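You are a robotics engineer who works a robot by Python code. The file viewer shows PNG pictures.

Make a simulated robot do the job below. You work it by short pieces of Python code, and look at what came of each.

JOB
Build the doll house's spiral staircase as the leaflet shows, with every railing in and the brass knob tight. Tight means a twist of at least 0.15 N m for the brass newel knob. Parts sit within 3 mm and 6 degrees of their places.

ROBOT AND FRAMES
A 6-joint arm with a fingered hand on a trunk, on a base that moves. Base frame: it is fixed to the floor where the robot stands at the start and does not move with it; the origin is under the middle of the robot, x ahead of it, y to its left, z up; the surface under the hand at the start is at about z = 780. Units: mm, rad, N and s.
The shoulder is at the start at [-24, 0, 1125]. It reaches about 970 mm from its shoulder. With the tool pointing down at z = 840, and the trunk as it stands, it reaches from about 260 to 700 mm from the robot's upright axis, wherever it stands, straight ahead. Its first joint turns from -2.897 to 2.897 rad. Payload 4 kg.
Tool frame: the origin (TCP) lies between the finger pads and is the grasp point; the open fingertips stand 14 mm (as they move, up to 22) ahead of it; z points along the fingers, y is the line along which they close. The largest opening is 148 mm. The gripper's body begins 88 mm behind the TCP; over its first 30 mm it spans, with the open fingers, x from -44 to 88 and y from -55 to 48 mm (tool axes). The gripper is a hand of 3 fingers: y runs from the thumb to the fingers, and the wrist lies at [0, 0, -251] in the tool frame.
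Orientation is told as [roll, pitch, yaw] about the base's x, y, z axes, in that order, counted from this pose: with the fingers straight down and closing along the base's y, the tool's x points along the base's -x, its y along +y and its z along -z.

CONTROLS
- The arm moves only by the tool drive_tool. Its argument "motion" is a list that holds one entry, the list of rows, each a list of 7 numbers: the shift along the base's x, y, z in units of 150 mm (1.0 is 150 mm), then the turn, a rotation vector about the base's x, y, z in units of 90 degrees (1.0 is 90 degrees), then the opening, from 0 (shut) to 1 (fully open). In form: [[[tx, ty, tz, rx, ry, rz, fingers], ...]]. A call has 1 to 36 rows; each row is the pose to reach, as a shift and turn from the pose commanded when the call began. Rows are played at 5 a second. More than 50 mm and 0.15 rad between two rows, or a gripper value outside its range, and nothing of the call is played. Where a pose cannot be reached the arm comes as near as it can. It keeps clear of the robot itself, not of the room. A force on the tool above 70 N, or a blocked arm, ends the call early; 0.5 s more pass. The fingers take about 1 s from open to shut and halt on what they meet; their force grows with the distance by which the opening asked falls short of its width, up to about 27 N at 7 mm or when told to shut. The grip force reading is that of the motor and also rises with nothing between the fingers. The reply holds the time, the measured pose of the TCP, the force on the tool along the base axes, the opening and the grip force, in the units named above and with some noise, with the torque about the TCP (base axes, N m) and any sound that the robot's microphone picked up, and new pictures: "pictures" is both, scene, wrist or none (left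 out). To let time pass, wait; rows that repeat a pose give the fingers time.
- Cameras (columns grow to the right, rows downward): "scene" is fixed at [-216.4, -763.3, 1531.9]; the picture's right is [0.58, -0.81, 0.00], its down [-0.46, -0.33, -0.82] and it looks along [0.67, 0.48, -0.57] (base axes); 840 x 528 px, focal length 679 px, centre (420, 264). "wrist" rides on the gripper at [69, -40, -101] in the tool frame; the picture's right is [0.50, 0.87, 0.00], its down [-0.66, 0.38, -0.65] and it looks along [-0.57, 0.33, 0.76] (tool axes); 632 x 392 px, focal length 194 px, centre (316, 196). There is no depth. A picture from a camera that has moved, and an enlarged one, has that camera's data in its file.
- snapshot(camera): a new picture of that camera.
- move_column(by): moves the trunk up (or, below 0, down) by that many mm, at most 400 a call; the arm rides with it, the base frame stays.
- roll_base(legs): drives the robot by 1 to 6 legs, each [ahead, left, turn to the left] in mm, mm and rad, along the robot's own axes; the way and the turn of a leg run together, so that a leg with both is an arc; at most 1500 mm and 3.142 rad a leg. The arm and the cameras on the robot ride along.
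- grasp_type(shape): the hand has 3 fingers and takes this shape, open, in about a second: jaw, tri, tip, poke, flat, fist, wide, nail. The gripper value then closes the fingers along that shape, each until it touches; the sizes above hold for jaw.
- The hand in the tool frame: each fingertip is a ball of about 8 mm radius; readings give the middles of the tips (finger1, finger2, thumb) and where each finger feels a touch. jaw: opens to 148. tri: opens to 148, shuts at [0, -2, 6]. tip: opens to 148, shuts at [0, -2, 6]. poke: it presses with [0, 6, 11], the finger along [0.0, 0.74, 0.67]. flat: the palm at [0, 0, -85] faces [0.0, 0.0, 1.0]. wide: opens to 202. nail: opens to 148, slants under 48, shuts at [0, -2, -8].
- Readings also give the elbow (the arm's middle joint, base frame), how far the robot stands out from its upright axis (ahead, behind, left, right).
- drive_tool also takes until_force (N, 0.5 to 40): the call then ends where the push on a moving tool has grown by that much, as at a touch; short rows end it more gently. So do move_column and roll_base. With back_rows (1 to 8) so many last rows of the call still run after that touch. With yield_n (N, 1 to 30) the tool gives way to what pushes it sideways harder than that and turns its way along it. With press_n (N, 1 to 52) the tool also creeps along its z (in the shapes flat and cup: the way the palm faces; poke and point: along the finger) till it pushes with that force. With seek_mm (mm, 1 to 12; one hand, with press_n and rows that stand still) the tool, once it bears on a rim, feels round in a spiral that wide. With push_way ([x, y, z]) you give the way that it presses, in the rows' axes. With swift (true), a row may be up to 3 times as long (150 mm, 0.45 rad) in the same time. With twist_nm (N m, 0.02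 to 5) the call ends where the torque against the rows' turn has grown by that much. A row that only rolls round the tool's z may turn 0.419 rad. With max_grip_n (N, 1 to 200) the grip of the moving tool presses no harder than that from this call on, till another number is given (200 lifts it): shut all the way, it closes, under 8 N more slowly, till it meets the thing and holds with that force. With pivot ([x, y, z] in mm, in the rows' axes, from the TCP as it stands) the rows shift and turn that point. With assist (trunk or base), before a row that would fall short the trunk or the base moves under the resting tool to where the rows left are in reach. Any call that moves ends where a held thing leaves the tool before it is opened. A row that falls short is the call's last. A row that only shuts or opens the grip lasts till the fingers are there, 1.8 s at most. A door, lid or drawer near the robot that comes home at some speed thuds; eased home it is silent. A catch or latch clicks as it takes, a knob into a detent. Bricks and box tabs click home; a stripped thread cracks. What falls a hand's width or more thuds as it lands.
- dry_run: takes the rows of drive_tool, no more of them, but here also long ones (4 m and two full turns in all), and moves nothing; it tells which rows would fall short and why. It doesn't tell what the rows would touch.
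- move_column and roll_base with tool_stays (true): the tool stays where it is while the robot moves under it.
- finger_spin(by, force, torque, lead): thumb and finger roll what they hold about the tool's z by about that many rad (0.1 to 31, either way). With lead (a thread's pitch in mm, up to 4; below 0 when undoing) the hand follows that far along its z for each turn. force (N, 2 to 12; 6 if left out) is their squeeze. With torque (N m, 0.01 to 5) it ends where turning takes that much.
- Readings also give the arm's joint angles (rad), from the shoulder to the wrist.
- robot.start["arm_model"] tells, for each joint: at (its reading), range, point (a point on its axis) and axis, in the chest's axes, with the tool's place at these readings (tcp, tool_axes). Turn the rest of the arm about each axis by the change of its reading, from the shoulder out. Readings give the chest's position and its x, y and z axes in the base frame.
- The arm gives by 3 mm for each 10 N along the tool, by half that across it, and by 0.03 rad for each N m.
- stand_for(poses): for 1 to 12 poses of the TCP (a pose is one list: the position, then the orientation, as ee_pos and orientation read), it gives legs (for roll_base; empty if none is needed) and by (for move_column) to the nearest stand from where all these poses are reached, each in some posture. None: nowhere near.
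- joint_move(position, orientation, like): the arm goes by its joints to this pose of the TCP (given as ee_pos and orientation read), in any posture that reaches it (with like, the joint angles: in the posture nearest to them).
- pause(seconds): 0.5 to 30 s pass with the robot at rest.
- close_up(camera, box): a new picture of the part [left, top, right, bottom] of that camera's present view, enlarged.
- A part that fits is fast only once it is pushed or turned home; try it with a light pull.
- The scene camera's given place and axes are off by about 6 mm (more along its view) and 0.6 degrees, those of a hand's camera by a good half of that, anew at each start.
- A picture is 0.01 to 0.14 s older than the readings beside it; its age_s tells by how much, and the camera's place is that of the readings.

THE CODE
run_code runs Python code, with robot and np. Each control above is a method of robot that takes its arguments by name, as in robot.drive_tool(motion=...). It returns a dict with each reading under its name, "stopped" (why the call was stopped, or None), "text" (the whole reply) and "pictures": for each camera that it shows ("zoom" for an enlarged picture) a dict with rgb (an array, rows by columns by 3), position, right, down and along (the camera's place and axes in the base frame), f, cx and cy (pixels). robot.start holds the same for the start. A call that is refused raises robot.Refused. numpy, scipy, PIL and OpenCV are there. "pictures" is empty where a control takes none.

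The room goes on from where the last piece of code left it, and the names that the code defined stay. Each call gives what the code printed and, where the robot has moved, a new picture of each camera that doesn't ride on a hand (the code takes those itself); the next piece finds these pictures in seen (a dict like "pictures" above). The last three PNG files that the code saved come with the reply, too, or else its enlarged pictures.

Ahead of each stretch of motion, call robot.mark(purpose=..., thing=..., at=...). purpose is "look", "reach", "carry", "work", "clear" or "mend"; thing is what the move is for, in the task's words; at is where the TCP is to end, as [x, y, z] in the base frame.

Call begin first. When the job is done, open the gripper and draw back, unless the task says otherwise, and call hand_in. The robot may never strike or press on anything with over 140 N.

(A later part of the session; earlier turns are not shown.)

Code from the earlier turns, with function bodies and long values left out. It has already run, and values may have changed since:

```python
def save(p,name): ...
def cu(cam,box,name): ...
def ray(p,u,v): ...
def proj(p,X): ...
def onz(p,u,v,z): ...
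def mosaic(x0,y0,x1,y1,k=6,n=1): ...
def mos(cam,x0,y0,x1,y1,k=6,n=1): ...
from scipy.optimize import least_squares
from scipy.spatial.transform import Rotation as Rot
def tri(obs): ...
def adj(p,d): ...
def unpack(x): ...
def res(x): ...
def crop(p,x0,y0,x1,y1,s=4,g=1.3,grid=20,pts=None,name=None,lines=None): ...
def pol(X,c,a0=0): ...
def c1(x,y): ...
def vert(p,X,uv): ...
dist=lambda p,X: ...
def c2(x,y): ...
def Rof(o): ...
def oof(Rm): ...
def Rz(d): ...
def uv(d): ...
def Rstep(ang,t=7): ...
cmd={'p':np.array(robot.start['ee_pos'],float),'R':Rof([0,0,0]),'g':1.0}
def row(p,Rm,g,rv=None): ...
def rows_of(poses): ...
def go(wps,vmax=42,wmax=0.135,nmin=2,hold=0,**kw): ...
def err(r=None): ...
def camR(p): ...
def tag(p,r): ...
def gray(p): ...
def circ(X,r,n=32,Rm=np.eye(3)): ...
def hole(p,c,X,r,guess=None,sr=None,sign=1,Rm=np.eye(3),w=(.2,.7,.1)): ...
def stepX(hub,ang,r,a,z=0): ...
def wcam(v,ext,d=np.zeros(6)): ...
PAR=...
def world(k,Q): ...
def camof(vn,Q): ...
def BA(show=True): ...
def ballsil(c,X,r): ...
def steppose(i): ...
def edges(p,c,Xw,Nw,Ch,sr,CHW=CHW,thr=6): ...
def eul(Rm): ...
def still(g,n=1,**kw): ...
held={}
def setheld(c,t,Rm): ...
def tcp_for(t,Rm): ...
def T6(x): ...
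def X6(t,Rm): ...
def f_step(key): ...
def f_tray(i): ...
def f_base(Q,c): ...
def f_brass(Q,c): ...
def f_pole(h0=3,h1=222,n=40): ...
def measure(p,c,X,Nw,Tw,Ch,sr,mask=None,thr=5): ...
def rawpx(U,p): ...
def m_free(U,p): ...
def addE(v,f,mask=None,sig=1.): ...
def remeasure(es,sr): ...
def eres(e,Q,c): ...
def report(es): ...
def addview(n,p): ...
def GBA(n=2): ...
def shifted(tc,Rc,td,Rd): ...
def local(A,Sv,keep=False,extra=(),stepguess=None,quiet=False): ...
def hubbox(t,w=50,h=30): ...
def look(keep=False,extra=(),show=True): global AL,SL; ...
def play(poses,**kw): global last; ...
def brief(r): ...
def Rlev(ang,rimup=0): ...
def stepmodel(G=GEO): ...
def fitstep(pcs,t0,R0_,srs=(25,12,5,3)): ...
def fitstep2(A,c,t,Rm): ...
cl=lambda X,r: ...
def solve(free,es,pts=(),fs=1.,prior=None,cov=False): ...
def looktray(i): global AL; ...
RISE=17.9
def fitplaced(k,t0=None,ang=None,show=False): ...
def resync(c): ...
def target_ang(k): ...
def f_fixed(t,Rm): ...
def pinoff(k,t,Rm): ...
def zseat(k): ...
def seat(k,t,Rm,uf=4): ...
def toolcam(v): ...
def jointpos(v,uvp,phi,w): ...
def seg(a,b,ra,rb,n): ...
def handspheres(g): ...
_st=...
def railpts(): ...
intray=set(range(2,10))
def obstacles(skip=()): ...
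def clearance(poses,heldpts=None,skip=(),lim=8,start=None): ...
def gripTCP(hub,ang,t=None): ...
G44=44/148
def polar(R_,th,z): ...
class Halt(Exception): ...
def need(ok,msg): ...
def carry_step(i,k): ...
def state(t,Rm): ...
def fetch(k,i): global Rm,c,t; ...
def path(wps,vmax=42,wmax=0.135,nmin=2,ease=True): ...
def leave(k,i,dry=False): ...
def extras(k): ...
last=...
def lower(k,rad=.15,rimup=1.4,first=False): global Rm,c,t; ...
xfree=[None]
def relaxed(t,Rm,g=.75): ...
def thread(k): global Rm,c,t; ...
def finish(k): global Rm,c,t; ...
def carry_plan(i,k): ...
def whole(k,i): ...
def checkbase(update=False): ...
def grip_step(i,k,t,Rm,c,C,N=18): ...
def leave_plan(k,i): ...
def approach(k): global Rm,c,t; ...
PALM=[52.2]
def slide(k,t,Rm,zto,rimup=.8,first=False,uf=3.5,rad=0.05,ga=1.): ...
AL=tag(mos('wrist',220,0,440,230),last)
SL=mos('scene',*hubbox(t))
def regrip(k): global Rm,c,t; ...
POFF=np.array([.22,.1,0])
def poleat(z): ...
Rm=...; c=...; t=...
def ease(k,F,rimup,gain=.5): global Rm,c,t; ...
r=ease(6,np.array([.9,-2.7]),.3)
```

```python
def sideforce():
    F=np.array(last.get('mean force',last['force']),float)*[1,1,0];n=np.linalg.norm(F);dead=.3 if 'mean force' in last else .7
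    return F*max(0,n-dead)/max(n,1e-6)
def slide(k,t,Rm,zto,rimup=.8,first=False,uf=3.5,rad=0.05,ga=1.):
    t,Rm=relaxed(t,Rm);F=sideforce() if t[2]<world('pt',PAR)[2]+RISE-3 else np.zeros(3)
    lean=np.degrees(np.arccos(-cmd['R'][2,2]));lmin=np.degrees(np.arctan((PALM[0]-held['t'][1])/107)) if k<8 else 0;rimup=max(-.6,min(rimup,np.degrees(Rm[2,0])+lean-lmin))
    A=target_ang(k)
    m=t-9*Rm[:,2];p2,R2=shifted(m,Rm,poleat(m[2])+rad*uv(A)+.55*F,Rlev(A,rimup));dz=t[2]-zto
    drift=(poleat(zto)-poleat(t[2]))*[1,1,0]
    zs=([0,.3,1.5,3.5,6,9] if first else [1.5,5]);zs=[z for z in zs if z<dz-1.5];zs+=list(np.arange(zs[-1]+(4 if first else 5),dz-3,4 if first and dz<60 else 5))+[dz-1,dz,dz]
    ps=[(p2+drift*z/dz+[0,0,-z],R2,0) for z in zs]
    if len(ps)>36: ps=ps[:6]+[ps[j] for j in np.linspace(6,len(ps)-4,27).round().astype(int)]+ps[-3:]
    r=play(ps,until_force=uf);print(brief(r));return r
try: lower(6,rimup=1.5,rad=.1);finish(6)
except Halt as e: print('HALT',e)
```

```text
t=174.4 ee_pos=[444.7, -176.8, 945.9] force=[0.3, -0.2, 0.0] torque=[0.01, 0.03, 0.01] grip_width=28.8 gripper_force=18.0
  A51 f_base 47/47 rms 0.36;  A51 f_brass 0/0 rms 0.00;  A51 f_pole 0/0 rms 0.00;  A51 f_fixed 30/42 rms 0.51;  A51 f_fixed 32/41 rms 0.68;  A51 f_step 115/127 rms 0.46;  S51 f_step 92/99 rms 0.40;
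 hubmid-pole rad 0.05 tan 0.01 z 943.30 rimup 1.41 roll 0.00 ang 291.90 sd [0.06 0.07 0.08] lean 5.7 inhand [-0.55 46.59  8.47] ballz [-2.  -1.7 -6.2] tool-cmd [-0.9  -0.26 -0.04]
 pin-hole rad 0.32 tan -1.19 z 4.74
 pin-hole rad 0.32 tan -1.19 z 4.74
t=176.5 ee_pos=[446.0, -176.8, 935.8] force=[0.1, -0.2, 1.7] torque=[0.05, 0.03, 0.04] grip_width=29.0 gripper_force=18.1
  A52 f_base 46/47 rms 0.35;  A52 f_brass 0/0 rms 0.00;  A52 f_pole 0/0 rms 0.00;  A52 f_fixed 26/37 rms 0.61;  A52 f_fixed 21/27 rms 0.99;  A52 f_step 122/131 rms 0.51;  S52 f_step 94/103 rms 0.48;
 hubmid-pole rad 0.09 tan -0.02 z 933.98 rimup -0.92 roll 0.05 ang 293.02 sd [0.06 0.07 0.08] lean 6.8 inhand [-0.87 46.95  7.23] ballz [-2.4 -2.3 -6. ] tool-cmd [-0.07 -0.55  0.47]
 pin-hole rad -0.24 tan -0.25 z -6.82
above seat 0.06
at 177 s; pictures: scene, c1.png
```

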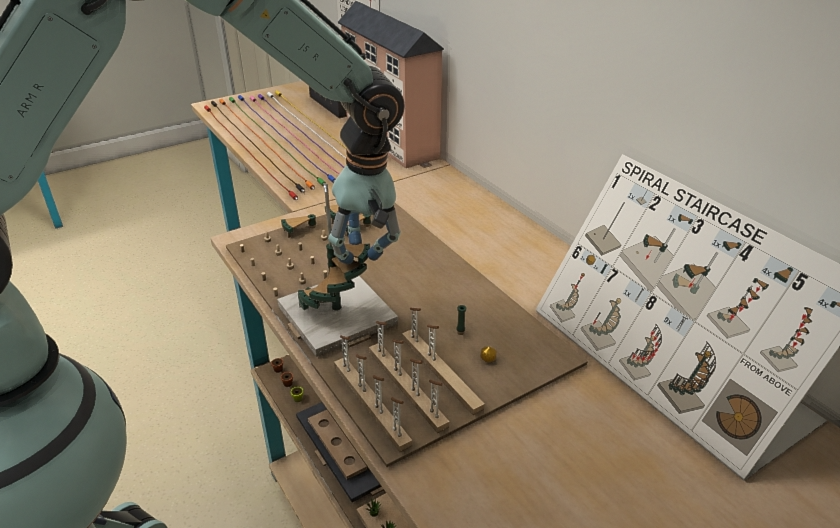

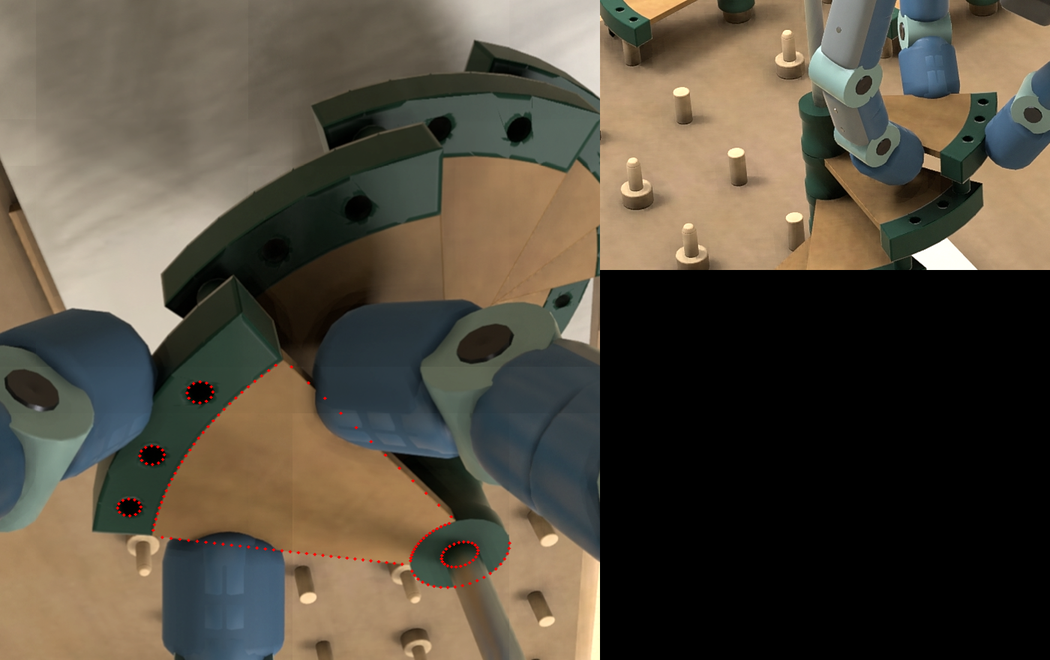

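```python
LEAN=7.5
def fetch(k,i):
    global t,Rm,c
    r=leave(k-1,i);need(not r['stopped'],'stopped')
    t,Rm,c,C=looktray(i);fitplaced(k-1)
    t,Rm,c=grip_step(i,k,t,Rm,c,C,N=12)
    carry_step(i,k);t,Rm,c=look(extra=extras(k));resync(c)
def thread(k):
    global t,Rm,c
    need(state(t,Rm)[0]<1.5,'hover');xfree[0]=held['t'][0]
    r=slide(k,t,Rm,world('pt',PAR)[2]-12,first=True,uf=3.5,rimup=1.4,rad=.25);t,Rm,c=look(extra=extras(k));resync(c);need(not r['stopped'],'stopped on entry')
def lower(k,rad=.15,rimup=1.5,first=False):
    global t,Rm,c
    need(state(t,Rm)[0]<.6,'state')
    r=slide(k,t,Rm,zseat(k)+7+2.2,rimup=rimup,rad=rad,first=first,uf=4.5,ga=.6);t,Rm,c=look(extra=extras(k));resync(c);d=pinoff(k,t,Rm);need(not r['stopped'],'stopped sliding')
whole(7,7)
```

```text
25 {('step7', 'tip'): (4.9, 0), ('tray7', 'tip'): (4.4, 24)}
t=183.0 ee_pos=[573.2, 113.6, 818.5] force=[0.8, -0.4, -0.6] mean force=[-0.25, 0.2, -0.02] torque=[-0.01, -0.01, 0.0] grip_width=43.9 gripper_force=0.1
 tray 7 {'n': 130, 'tot': 148} centre in step frame [43.99  1.12 -2.25] ballz [-0.7 -0.6 -5.4] tilt [  0.02  -0.04 158.31] inhand [ 1.14 43.9   9.58]
  tmpS f_step 150/155 rms 0.33;
 placed 7: h 125.33 (17.90) ang 293.16 (nom 293.25) rimup -1.01 roll 0.30 [ 0.06 -0.08]
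t=184.1 ee_pos=[572.7, 114.1, 818.8] force=[-1.1, 1.2, -0.2] mean force=[-0.12, 0.2, -0.02] torque=[-0.03, 0.01, 0.01] grip_width=31.2 gripper_force=8.5 [[14.9, 9.8, 6.0], [-13.6, 8.9, 4.9], [0.4, -17.3, 6.1]]
 tray 7 {'n': 129, 'tot': 145} centre in step frame [44.98  0.47 -2.55] ballz [-1.1 -0.7 -5.9] tilt [  0.62   0.24 158.72] inhand [ 0.81 44.9   9.74]
27 {('pole', 'held'): (4.6, 26)}
t=190.1 ee_pos=[465.3, -161.8, 1071.1] force=[0.3, -0.4, 0.1] torque=[-0.01, -0.02, 0.01] grip_width=30.5 gripper_force=8.3
  A53 f_base 70/75 rms 0.46;  A53 f_brass 4/6 rms 0.77;  A53 f_pole 8/14 rms 1.23;  A53 f_fixed 31/38 rms 0.66;  A53 f_fixed 132/143 rms 0.67;  A53 f_step 125/138 rms 0.48;  S53 f_step 134/134 rms 0.34;
 hubmid-pole rad 0.67 tan 0.79 z 1066.29 rimup 0.56 roll 1.27 ang 322.60 sd [0.06 0.06 0.05] lean 6.2 inhand [-0.02 46.11  8.73] ballz [-1.  -1.6 -5.5] tool-cmd [ 0.43  0.5  -1.26]
t=191.0 ee_pos=[462.3, -162.8, 1070.6] force=[0.4, -1.2, -0.3] mean force=[-0.17, 0.21, 0.0] torque=[-0.02, 0.01, -0.02] grip_width=30.5 gripper_force=8.3
  A54 f_base 63/72 rms 0.50;  A54 f_brass 5/6 rms 0.92;  A54 f_pole 5/12 rms 1.07;  A54 f_fixed 32/44 rms 0.65;  A54 f_fixed 129/141 rms 0.63;  A54 f_step 133/139 rms 0.60;  S54 f_step 134/134 rms 0.36;
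 hubmid-pole rad -0.39 tan -0.88 z 1066.34 rimup 0.76 roll 0.21 ang 323.14 sd [0.06 0.06 0.05] lean 6.1 inhand [ 0.01 46.08  8.67] ballz [-1.  -1.7 -5.6] tool-cmd [-1.02 -0.55  0.87]
t=194.0 ee_pos=[464.9, -160.9, 1038.3] force=[0.4, -0.9, 0.6] torque=[-0.03, 0.01, 0.01] grip_width=28.5 gripper_force=8.1
  A55 f_base 43/52 rms 0.48;  A55 f_brass 4/4 rms 0.78;  A55 f_pole 0/1 rms 0.00;  A55 f_fixed 29/37 rms 0.64;  A55 f_fixed 109/116 rms 0.70;  A55 f_step 105/119 rms 0.58;  S55 f_step 113/123 rms 0.36;
 hubmid-pole rad -0.15 tan 0.38 z 1034.23 rimup 0.06 roll 0.10 ang 323.27 sd [0.06 0.07 0.06] lean 5.4 inhand [ 0.02 46.41  7.95] ballz [-0.9 -1.7 -4.6] tool-cmd [0.28 0.27 0.17]
t=197.8 ee_pos=[464.5, -162.4, 966.4] force=[-0.1, 0.3, 0.1] torque=[0.03, 0.02, -0.06] grip_width=30.0 gripper_force=9.0
  A56 f_base 32/42 rms 0.59;  A56 f_brass 0/0 rms 0.00;  A56 f_pole 0/0 rms 0.00;  A56 f_fixed 31/41 rms 0.61;  A56 f_fixed 40/49 rms 0.60;  A56 f_step 116/126 rms 0.56;  S56 f_step 128/135 rms 0.38;
 hubmid-pole rad 0.15 tan -0.10 z 963.33 rimup 0.18 roll 0.49 ang 322.91 sd [0.05 0.05 0.06] lean 4.3 inhand [-0.33 46.63  6.83] ballz [-1.1 -2.4 -4.5] tool-cmd [-0.02 -0.42  1.12]
 pin-hole rad 0.09 tan -0.16 z 5.61
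 pin-hole rad 0.09 tan -0.16 z 5.61
t=199.7 ee_pos=[465.3, -161.6, 952.7] force=[-0.5, -0.5, 2.1] torque=[0.04, 0.03, 0.01] grip_width=30.2 gripper_force=8.0
  A57 f_base 41/41 rms 0.36;  A57 f_brass 0/0 rms 0.00;  A57 f_pole 0/0 rms 0.00;  A57 f_fixed 30/42 rms 0.63;  A57 f_fixed 27/33 rms 0.54;  A57 f_step 108/123 rms 0.55;  S57 f_step 128/135 rms 0.40;
 hubmid-pole rad -0.05 tan -0.19 z 951.90 rimup -1.40 roll 0.12 ang 323.40 sd [0.04 0.05 0.06] lean 4.3 inhand [ 0.22 46.5   5.04] ballz [-2.2 -3.  -4.4] tool-cmd [-0.06  0.01  0.04]
 pin-hole rad -0.49 tan -0.03 z -7.23
above seat 0.25
at 200 s; pictures: scene, c1.png
```

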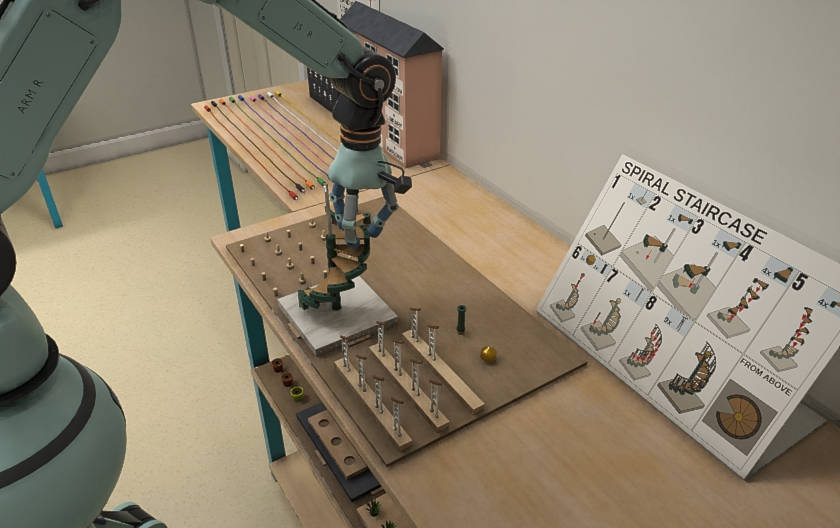

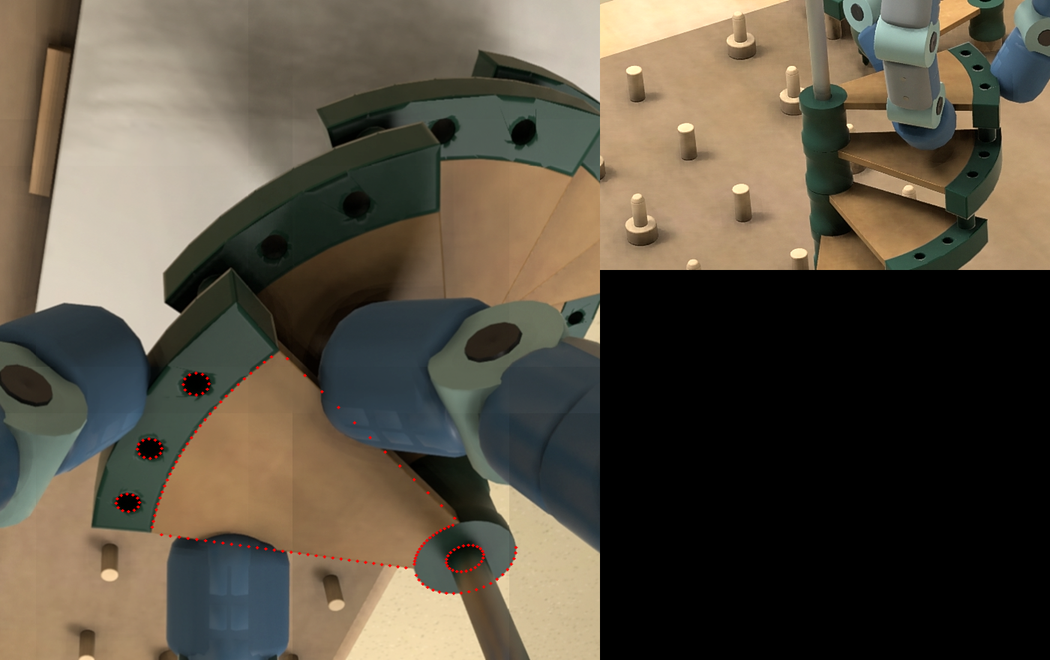

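```python
LEAN=7.
def fetch(k,i):
    global t,Rm,c
    r=leave(k-1,i);need(not r['stopped'],'stopped')
    t,Rm,c,C=looktray(i);fitplaced(k-1)
    t,Rm,c=grip_step(i,k,t,Rm,c,C,N=17)
    carry_step(i,k);t,Rm,c=look(extra=extras(k));resync(c)
whole(8,8)
```

```text
27 {('step8', 'tip'): (5.4, 0), ('tray8', 'tip'): (4.4, 26), ('tray9', 'tip'): (4.1, 26)}
t=206.5 ee_pos=[642.0, 25.5, 817.6] force=[1.1, -0.4, -0.5] mean force=[-0.03, 0.12, -0.01] torque=[0.02, 0.0, 0.02] grip_width=43.1 gripper_force=0.0
 tray 8 {'n': 129, 'tot': 150} centre in step frame [44.81  1.89 -2.72] ballz [-1.1 -1.6 -5.5] tilt [ -0.01   0.02 158.3 ] inhand [ 2.12 44.82  8.43]
  tmpS f_step 149/155 rms 0.30;
 placed 8: h 143.28 (17.91) ang 323.70 (nom 323.25) rimup -1.11 roll 0.34 [ 0.1 -0.1]
t=207.8 ee_pos=[643.7, 27.7, 818.5] force=[0.4, -0.3, 2.2] torque=[0.05, -0.11, 0.02] grip_width=35.4 gripper_force=17.4 [[15.5, 8.1, 6.9], [-14.4, 8.5, 4.8], [0.3, -18.4, 4.8]]
HALT pressing
at 208 s; pictures: scene, c1.png
```

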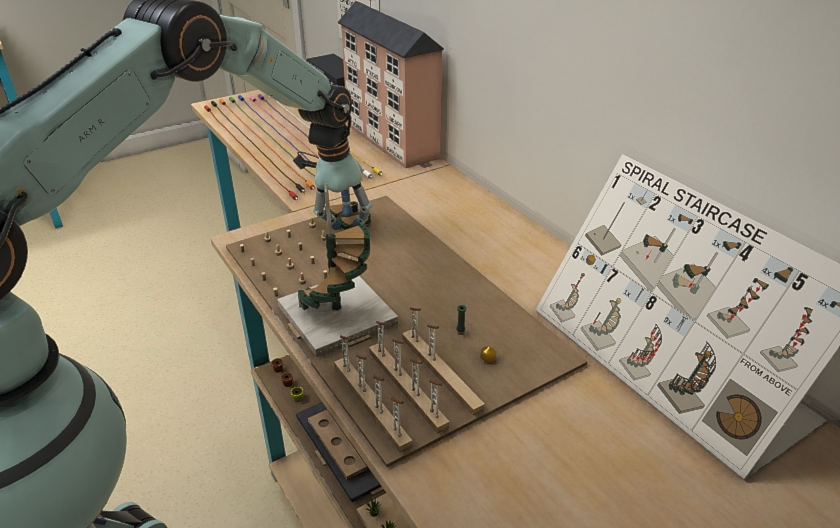

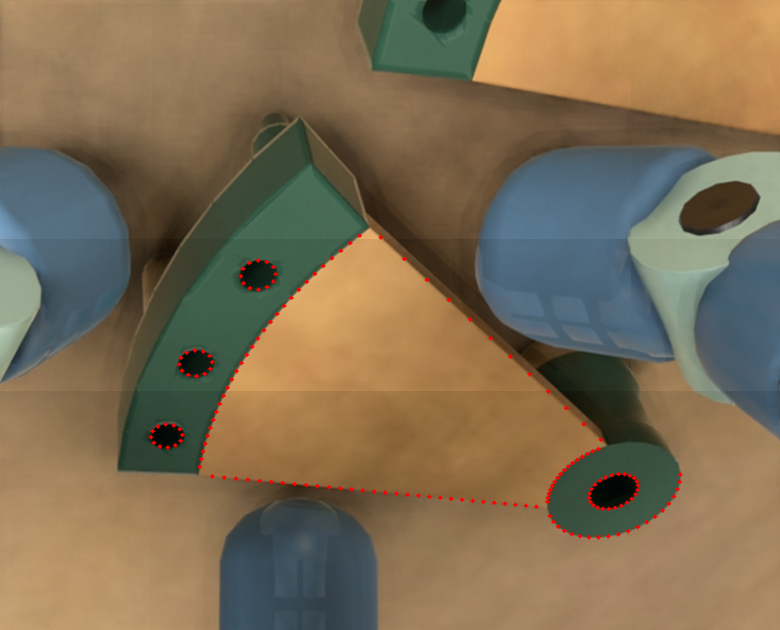

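```python
print(last['fingertips'])
t,Rm,c,C=looktray(8)
```

```text
[[19.3, 9.8, 3.0], [-19.2, 10.3, 5.0], [0.2, -22.7, 4.9]]
 tray 8 {'n': 119, 'tot': 134} centre in step frame [44.42  0.44 -2.16] ballz [ 1.1 -2.4 -5.2] tilt [ -3.53   2.17 158.61] inhand [ 1.03 44.32  9.61]
at 208 s; pictures: c1.png
```

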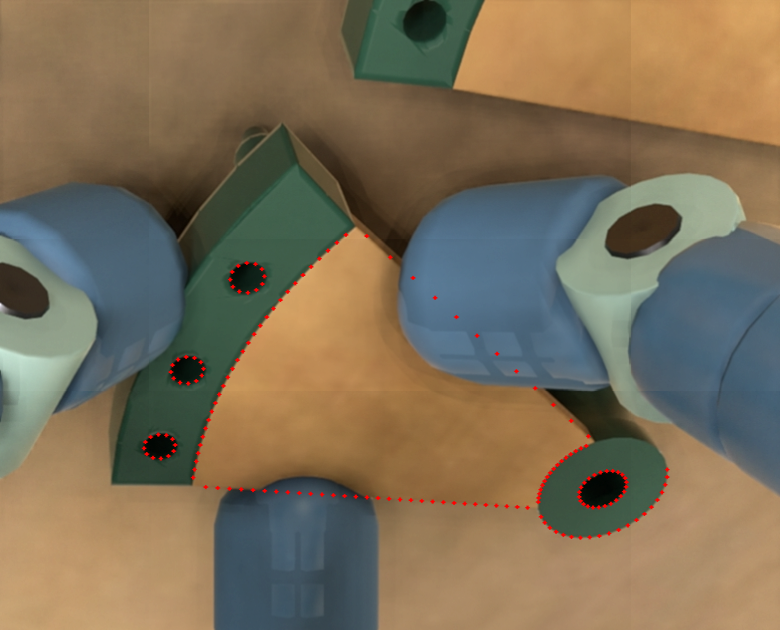

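```python
robot.mark(purpose='mend',thing='step 9',at=list(map(float,cmd['p']+[0,0,-1.2])))
q=cmd['p']+[0,0,-1.2]
r=play([(cmd['p'].copy(),cmd['R'],G44)]+[(q,cmd['R'],G44)]*3);print(brief(r),r['fingertips'])
t,Rm,c,C=looktray(8)
try:
    need(np.hypot(C[0]-44.2,C[1])<2 and -4.6<C[2]<-2.4,'pose')
    r=still(0,1,max_grip_n=17);print(brief(r),r['fingertips'],r.get('touch'))
    t,Rm,c,C=looktray(8)
except Halt as e: print('HALT',e)
```

```text
t=209.3 ee_pos=[643.3, 28.1, 818.1] force=[-0.7, 0.2, 0.4] mean force=[-0.23, 0.3, -0.33] torque=[0.03, 0.03, 0.01] grip_width=42.3 gripper_force=0.0 [[24.7, 15.7, 6.5], [-25.1, 13.5, 6.2], [0.0, -28.6, 5.9]]
 tray 8 {'n': 126, 'tot': 145} centre in step frame [44.54 -0.56 -3.32] ballz [-1.7 -2.2 -6.1] tilt [ -0.14   0.12 159.21] inhand [ 0.43 44.63  7.82]
t=210.6 ee_pos=[643.1, 28.4, 817.8] force=[-3.3, -0.4, 0.1] mean force=[-0.81, 0.29, 0.13] torque=[0.03, 0.06, 0.0] grip_width=30.1 gripper_force=16.8 [[20.6, 10.4, 5.2], [-19.5, 9.9, 6.3], [-0.2, -21.4, 5.2]] [[14.5, 9.1, 4.3], [-15.5, 8.7, 5.0], [0.1, -17.2, 5.5]]
 tray 8 {'n': 118, 'tot': 134} centre in step frame [45.23  0.01 -4.09] ballz [-2.6 -2.9 -6.8] tilt [  0.08  -0.08 158.32] inhand [ 0.31 45.41  6.96]
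at 211 s; pictures: scene, c1.png
```

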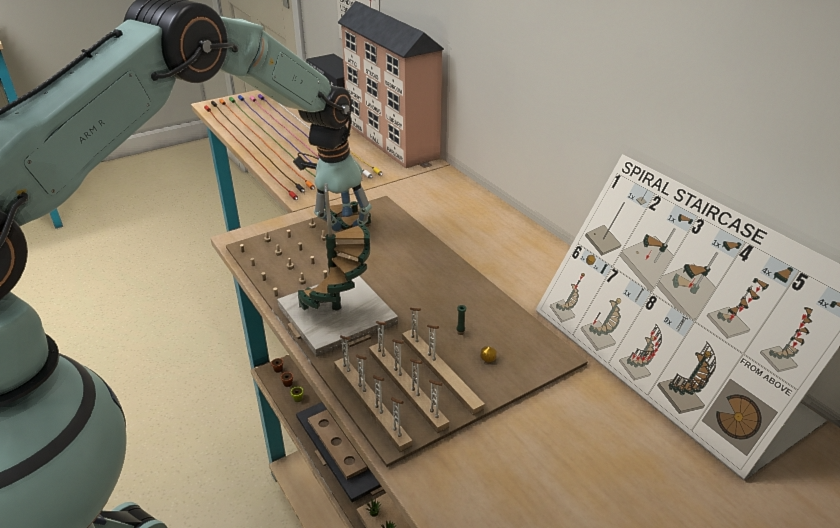

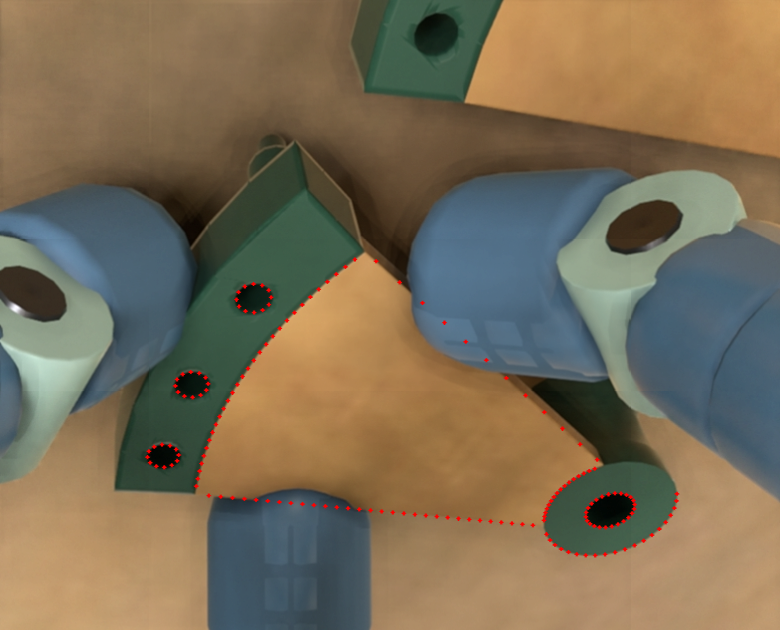

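```python
_cp=carry_plan
def carry_plan(i,k):
    ps=_cp(i,k);F=np.array(last['force'])*[1,1,0];d=.45*F if np.linalg.norm(F)>1.2 else np.zeros(3)
    if d.any(): ps=[(cmd['p']+d+[0,0,1],cmd['R'],0)]+[(p+d,R_,g) for p,R_,g in ps[:2]]+ps[2:]
    return ps
resync(c);intray.discard(8)
try:
    carry_step(8,8);t,Rm,c=look(extra=extras(8));resync(c);approach(8);thread(8);lower(8);finish(8)
except Halt as e: print('HALT',e)
```

```text
28 {('tray9', 'tip'): (5.8, 0), ('pole', 'held'): (4.7, 27)}
t=216.6 ee_pos=[476.2, -141.5, 1068.0] force=[-0.2, -0.2, 0.1] torque=[-0.01, 0.0, 0.01] grip_width=30.3 gripper_force=17.0
  A58 f_base 68/68 rms 0.27;  A58 f_brass 4/9 rms 1.08;  A58 f_pole 1/1 rms 0.48;  A58 f_fixed 33/43 rms 0.65;  A58 f_fixed 106/117 rms 0.52;  A58 f_step 125/138 rms 0.46;  S58 f_step 100/102 rms 0.35;
 hubmid-pole rad 1.19 tan -2.33 z 1064.97 rimup 1.28 roll -0.86 ang 353.10 sd [0.05 0.06 0.04] lean 5.4 inhand [-0.23 46.97  6.9 ] ballz [-3.1 -3.1 -7.2] tool-cmd [ 0.77 -2.   -2.29]
t=217.5 ee_pos=[474.6, -138.6, 1067.2] force=[0.2, -0.8, 0.0] mean force=[0.25, -0.17, -0.01] torque=[0.02, -0.02, -0.01] grip_width=30.1 gripper_force=16.8
  A59 f_base 69/70 rms 0.26;  A59 f_brass 4/9 rms 1.31;  A59 f_pole 3/5 rms 1.07;  A59 f_fixed 33/41 rms 0.65;  A59 f_fixed 113/123 rms 0.56;  A59 f_step 127/138 rms 0.51;  S59 f_step 100/101 rms 0.33;
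 hubmid-pole rad 0.09 tan -0.24 z 1065.31 rimup 0.70 roll 0.31 ang 353.70 sd [0.05 0.05 0.04] lean 5.6 inhand [-0.19 47.08  6.77] ballz [-3.  -3.1 -7. ] tool-cmd [0.04 0.04 0.31]
STOP stopped in row 9: the held thing left the tool; the commanded pose is  t=219.8 ee_pos=[473.8, -138.1, 1055.1] force=[-0.4, 0.2, 0.4] torque=[0.01, -0.01, -0.01] grip_width=11.3 gripper_force=0.1
  A60 f_base 65/65 rms 0.40;  A60 f_brass 3/10 rms 1.25;  A60 f_pole 0/0 rms 0.00;  A60 f_fixed 26/33 rms 0.67;  A60 f_fixed 61/79 rms 0.36;  A60 f_step 14/17 rms 0.52;  S60 f_step 7/10 rms 0.96;
 hubmid-pole rad 11.35 tan -2.75 z 1054.65 rimup 16.75 roll -10.17 ang 347.15 sd [0.16 0.17 0.17] lean 4.8 inhand [ 2.3  38.36  2.5 ] ballz [-16.3  -7.4 -24.4] tool-cmd [-0.51  0.38 -1.44]
HALT stopped on entry
at 220 s; pictures: scene, c1.png
```

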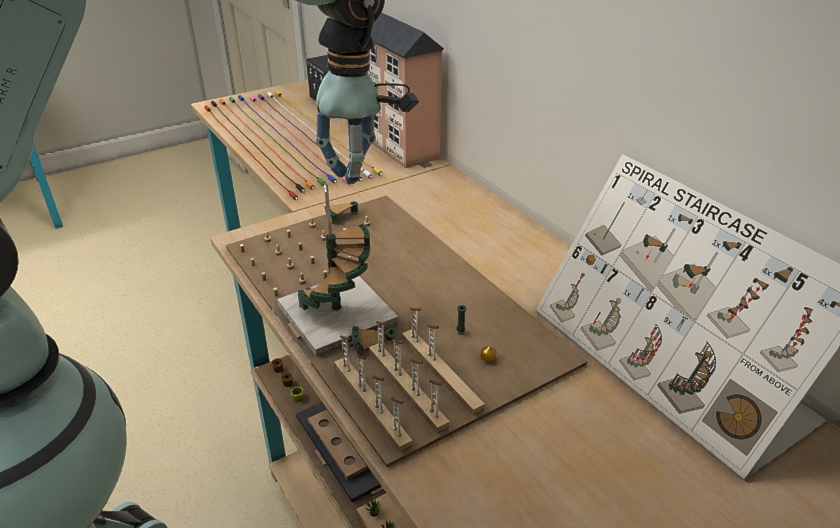

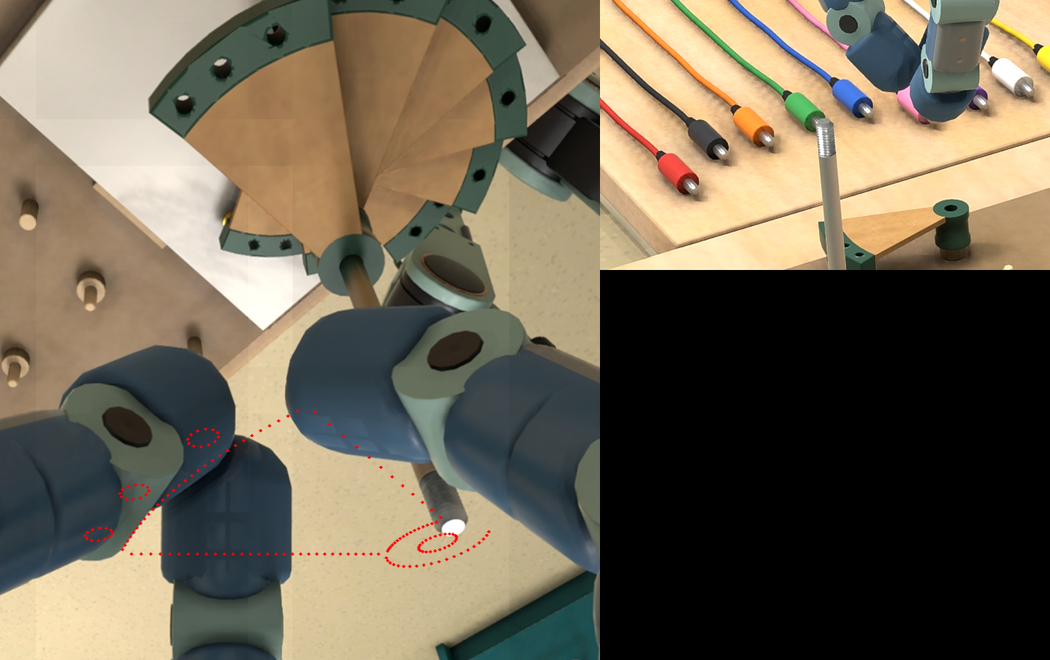

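```python
print(last['text'])
D1=mos('scene',300,290,450,410,n=2);crop(D1,0,0,900,720,s=2,g=1.5,grid=50,name='c1.png')
D2=mos('scene',215,170,515,470);crop(D2,0,0,1800,1800,s=1,g=1.3,grid=0,name='c2.png');
```

```text
t: 219.8
ee_pos: [473.8, -138.1, 1055.1]
orientation: [0.084, -0.003, 1.464]
force: [-0.4, 0.2, 0.4]
torque: [0.01, -0.01, -0.01]
grip_width: 11.3
gripper_force: 0.1
shape: jaw
fingertips: [[16.5, 9.0, 5.4], [-10.2, 6.6, 6.9], [0.5, -10.6, 5.9]]
joint angles: [0.279, 0.382, 0.0, 1.553, 0.028, 1.162, 2.958]
elbow: [186.9, -45.8, 1431.4]
joints allow a turn about the tool's z of: [0.0, -5.934]
trunk travel left (down, up): [-275.0, 42.0]
robot x, y, heading: [-1.5, 1.8, -0.0]
stands out: [547.0, 278.0, 355.0, 260.0]
chest position: [-54.0, -0.1, 1128.8]
chest axes: [[0.9912, 0.0, -0.1322], [0.0, 1.0, 0.0], [0.1322, 0.0, 0.9912]]
stopped in row 9: the held thing left the tool; the commanded pose is now the measured one
at 220 s; pictures: c1.png, c2.png
```

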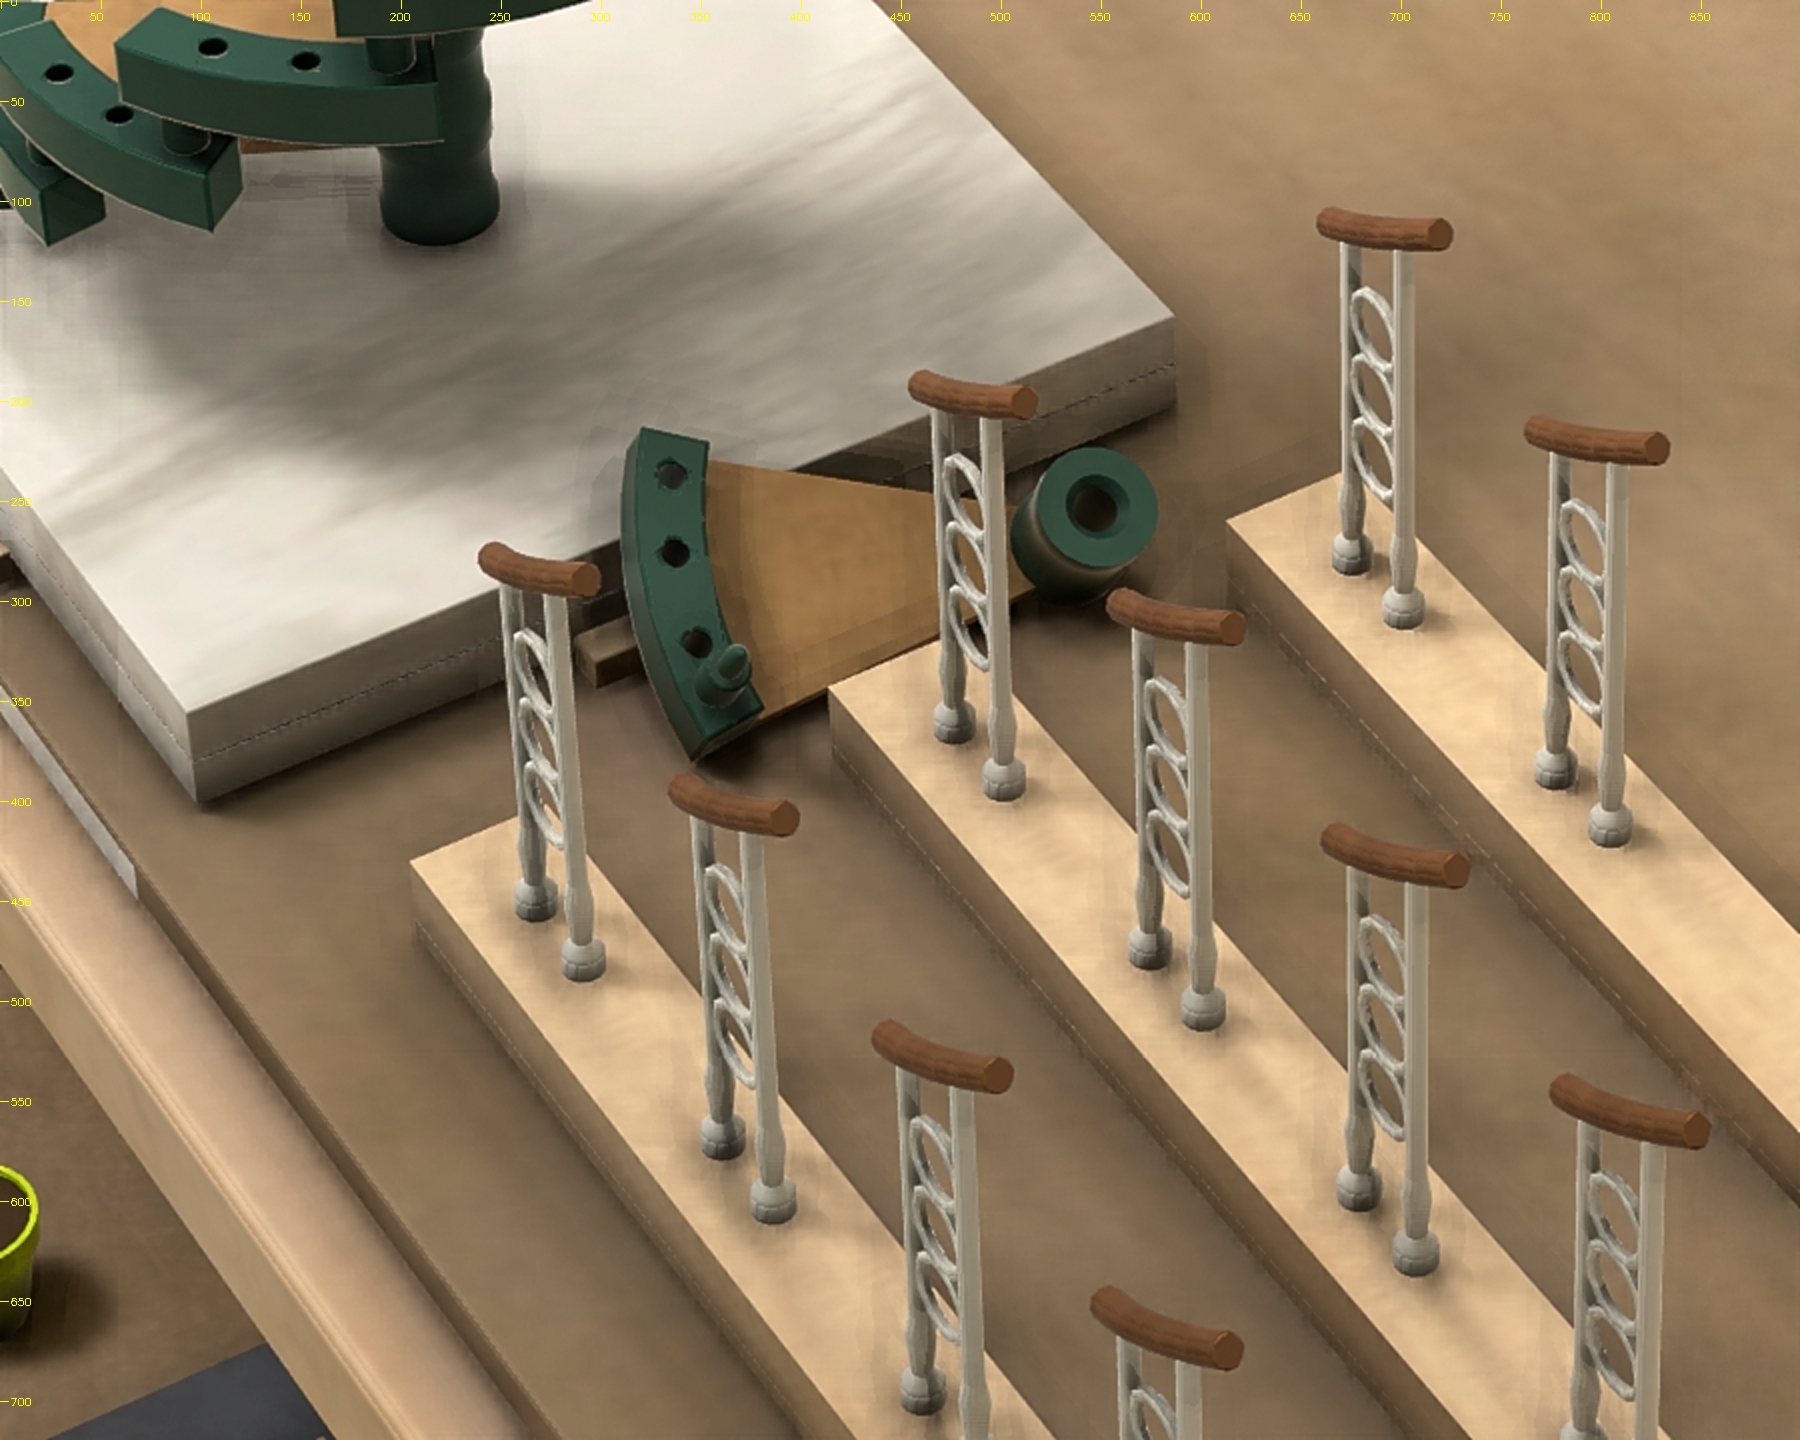

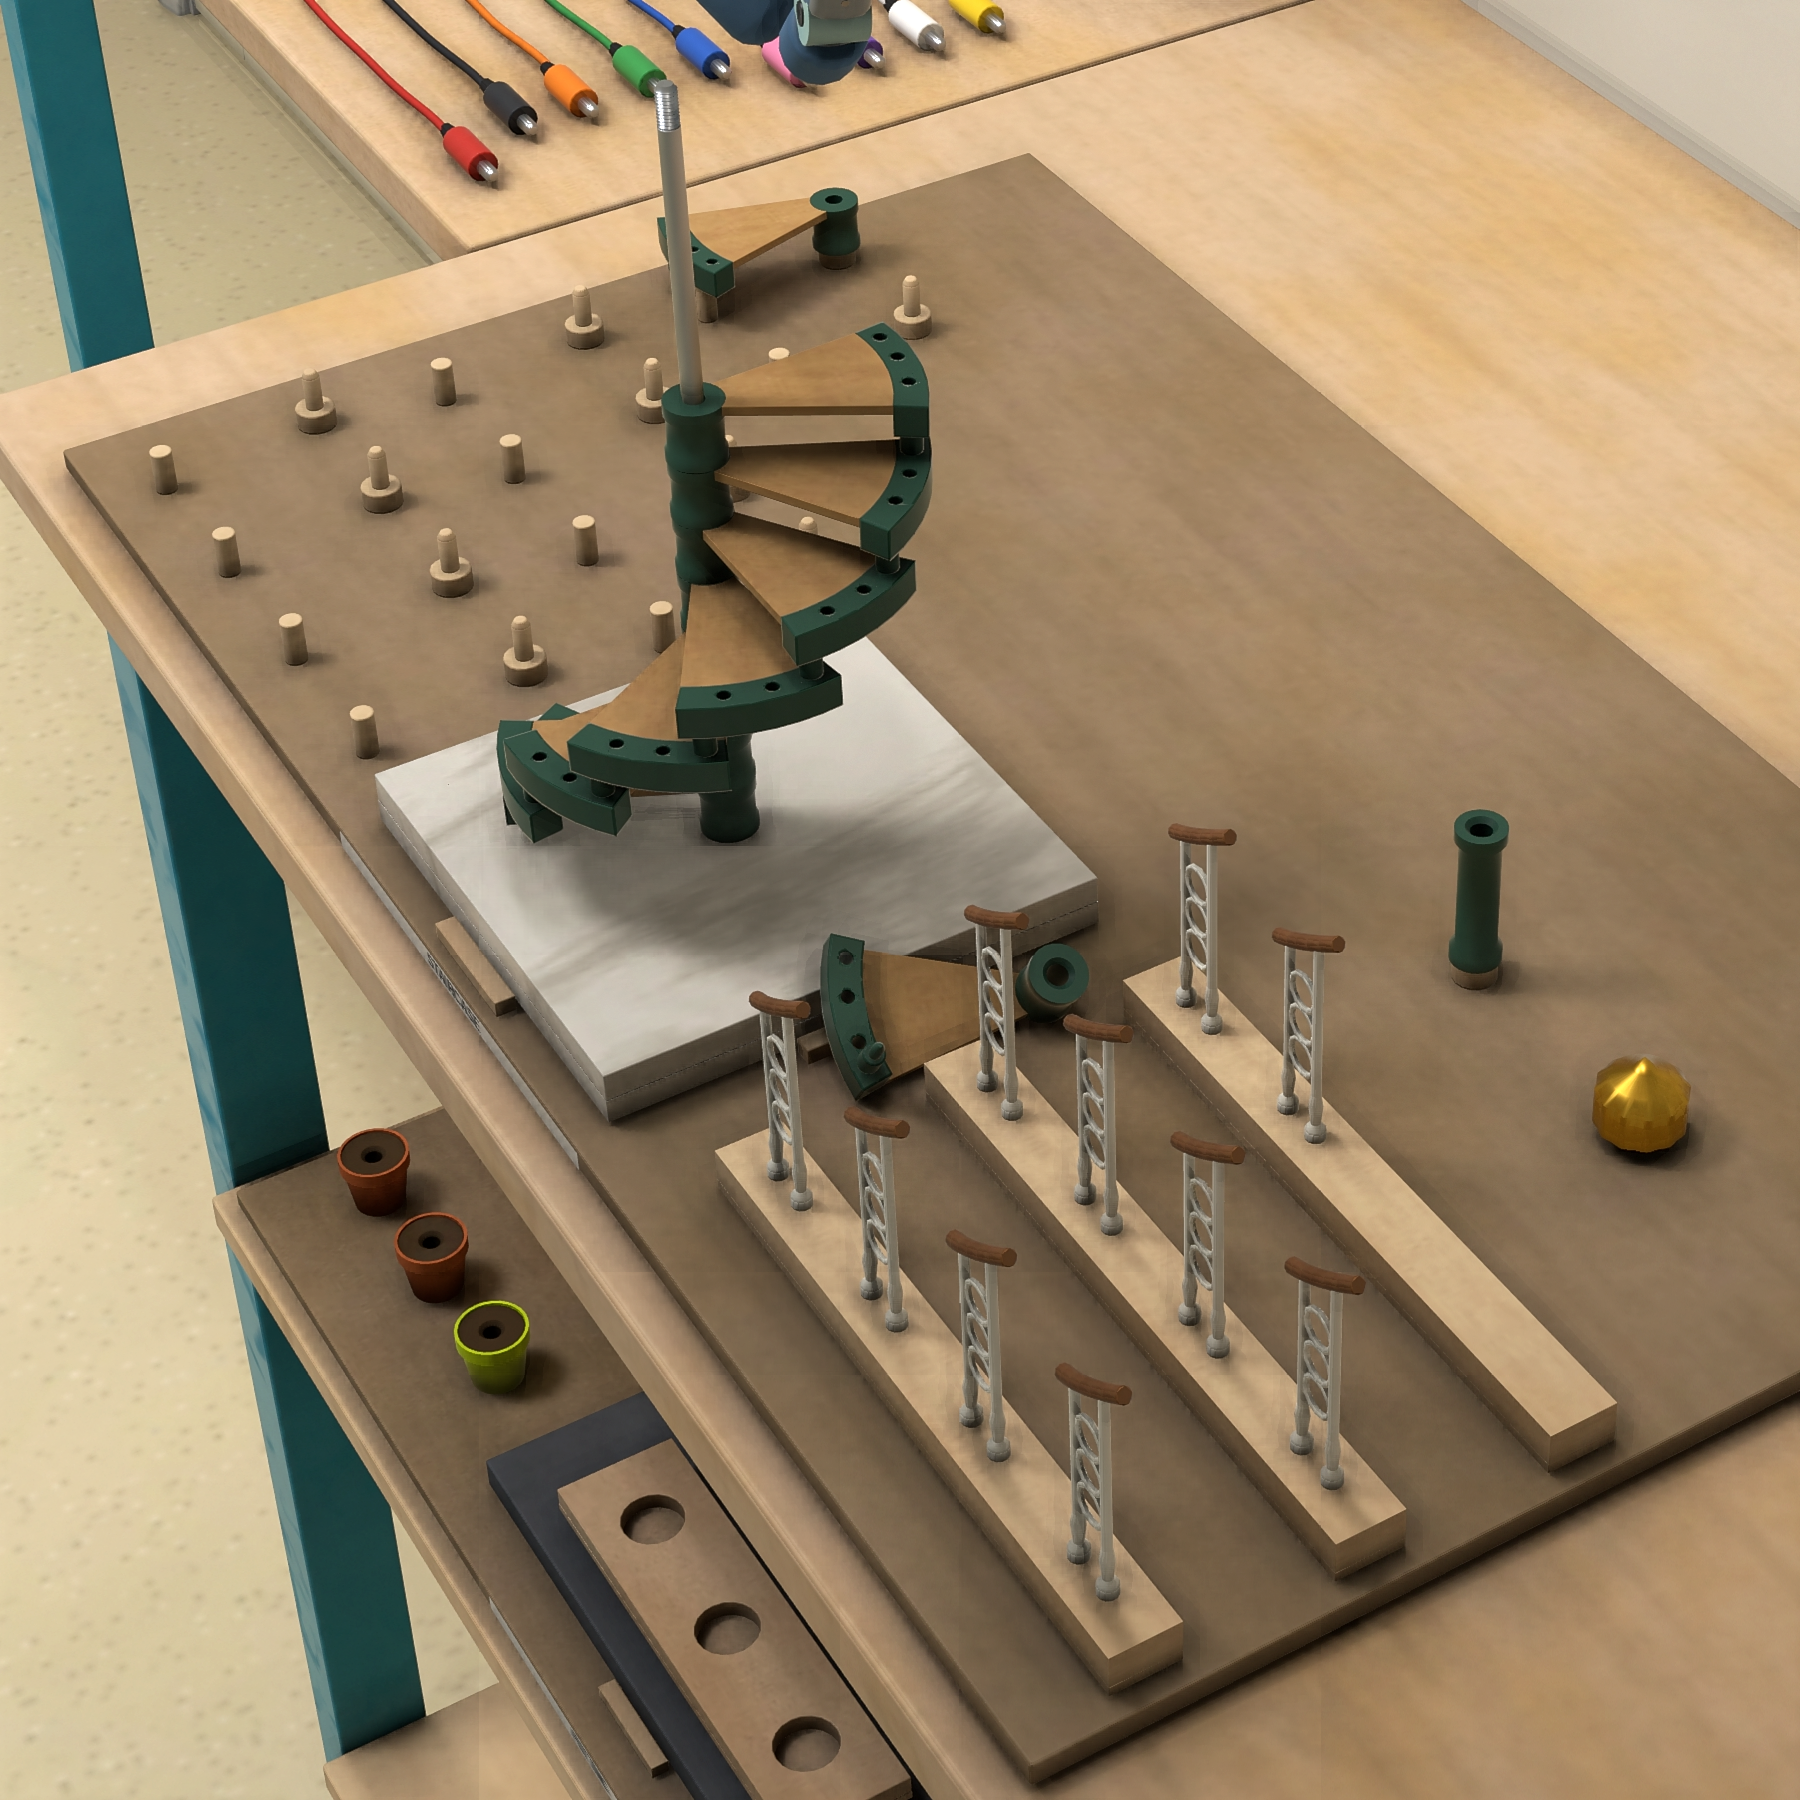

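```python
W1=tag(mos('wrist',330,0,632,220),last);save(W1,'w.png')
cs=adj(D1,PAR['dS'])
d2=lambda x,y:((x+.5)/2-.5,(y+.5)/2-.5)
objs=np.array([56.8*uv(15)+[0,0,-9.7],56.8*uv(4)+[0,0,-9.7],56.8*uv(-9)+[0,0,-9.7],[0,0,-17.9],56.8*uv(-15)+[0,0,-24.9],61.4*uv(21)+[0,0,-9.7],52.3*uv(21)+[0,0,-9.7],52.3*uv(-21)+[0,0,-9.7],61.4*uv(-21)+[0,0,0]])
pix=np.array([d2(*q) for q in[(672,476),(675,552),(696,643),(1097,506),(736,652),(643,428),(709,442),(762,707),(693,760)]])
def resD(x): return (proj(cs,objs@Rot.from_rotvec(x[3:]).as_matrix().T+x[:3])-pix).ravel()
f=least_squares(resD,np.r_[435,-240,795,Rot.from_matrix(Rz(150)@Rot.from_euler('x',205,degrees=True).as_matrix()).as_rotvec()],loss='soft_l1')
tD,RD=f.x[:3],Rot.from_rotvec(f.x[3:]).as_matrix();print(f.fun.round(1),tD,RD.round(3),np.degrees(np.arccos(-RD[2,2])))
X=_st@RD.T+tD;print(X[:,2].min(),X[X[:,2].argmin()],(61.4*uv(21))@RD.T+tD,(61.4*uv(-21))@RD.T+tD)
```

```text
[-0.1 -0.1 -0.5  0.7  0.1  0.6 -0.3 -0.2 -0.1 -0.3  0.5 -0.5  0.3 -0.2  0.5  0.  -0.4 -0. ] [ 437.69449853 -237.28423682  791.7590847 ] [[-0.815  0.527  0.241]
 [ 0.57   0.651  0.502]
 [ 0.108  0.546 -0.831]] 33.8373739789399
785.9167832287426 [ 379.3868018  -218.95284255  785.91678323] [ 402.58960815 -190.31198958  809.95838855] [ 379.3868018  -218.95284255  785.91678323]
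at 220 s; pictures: w.png
```

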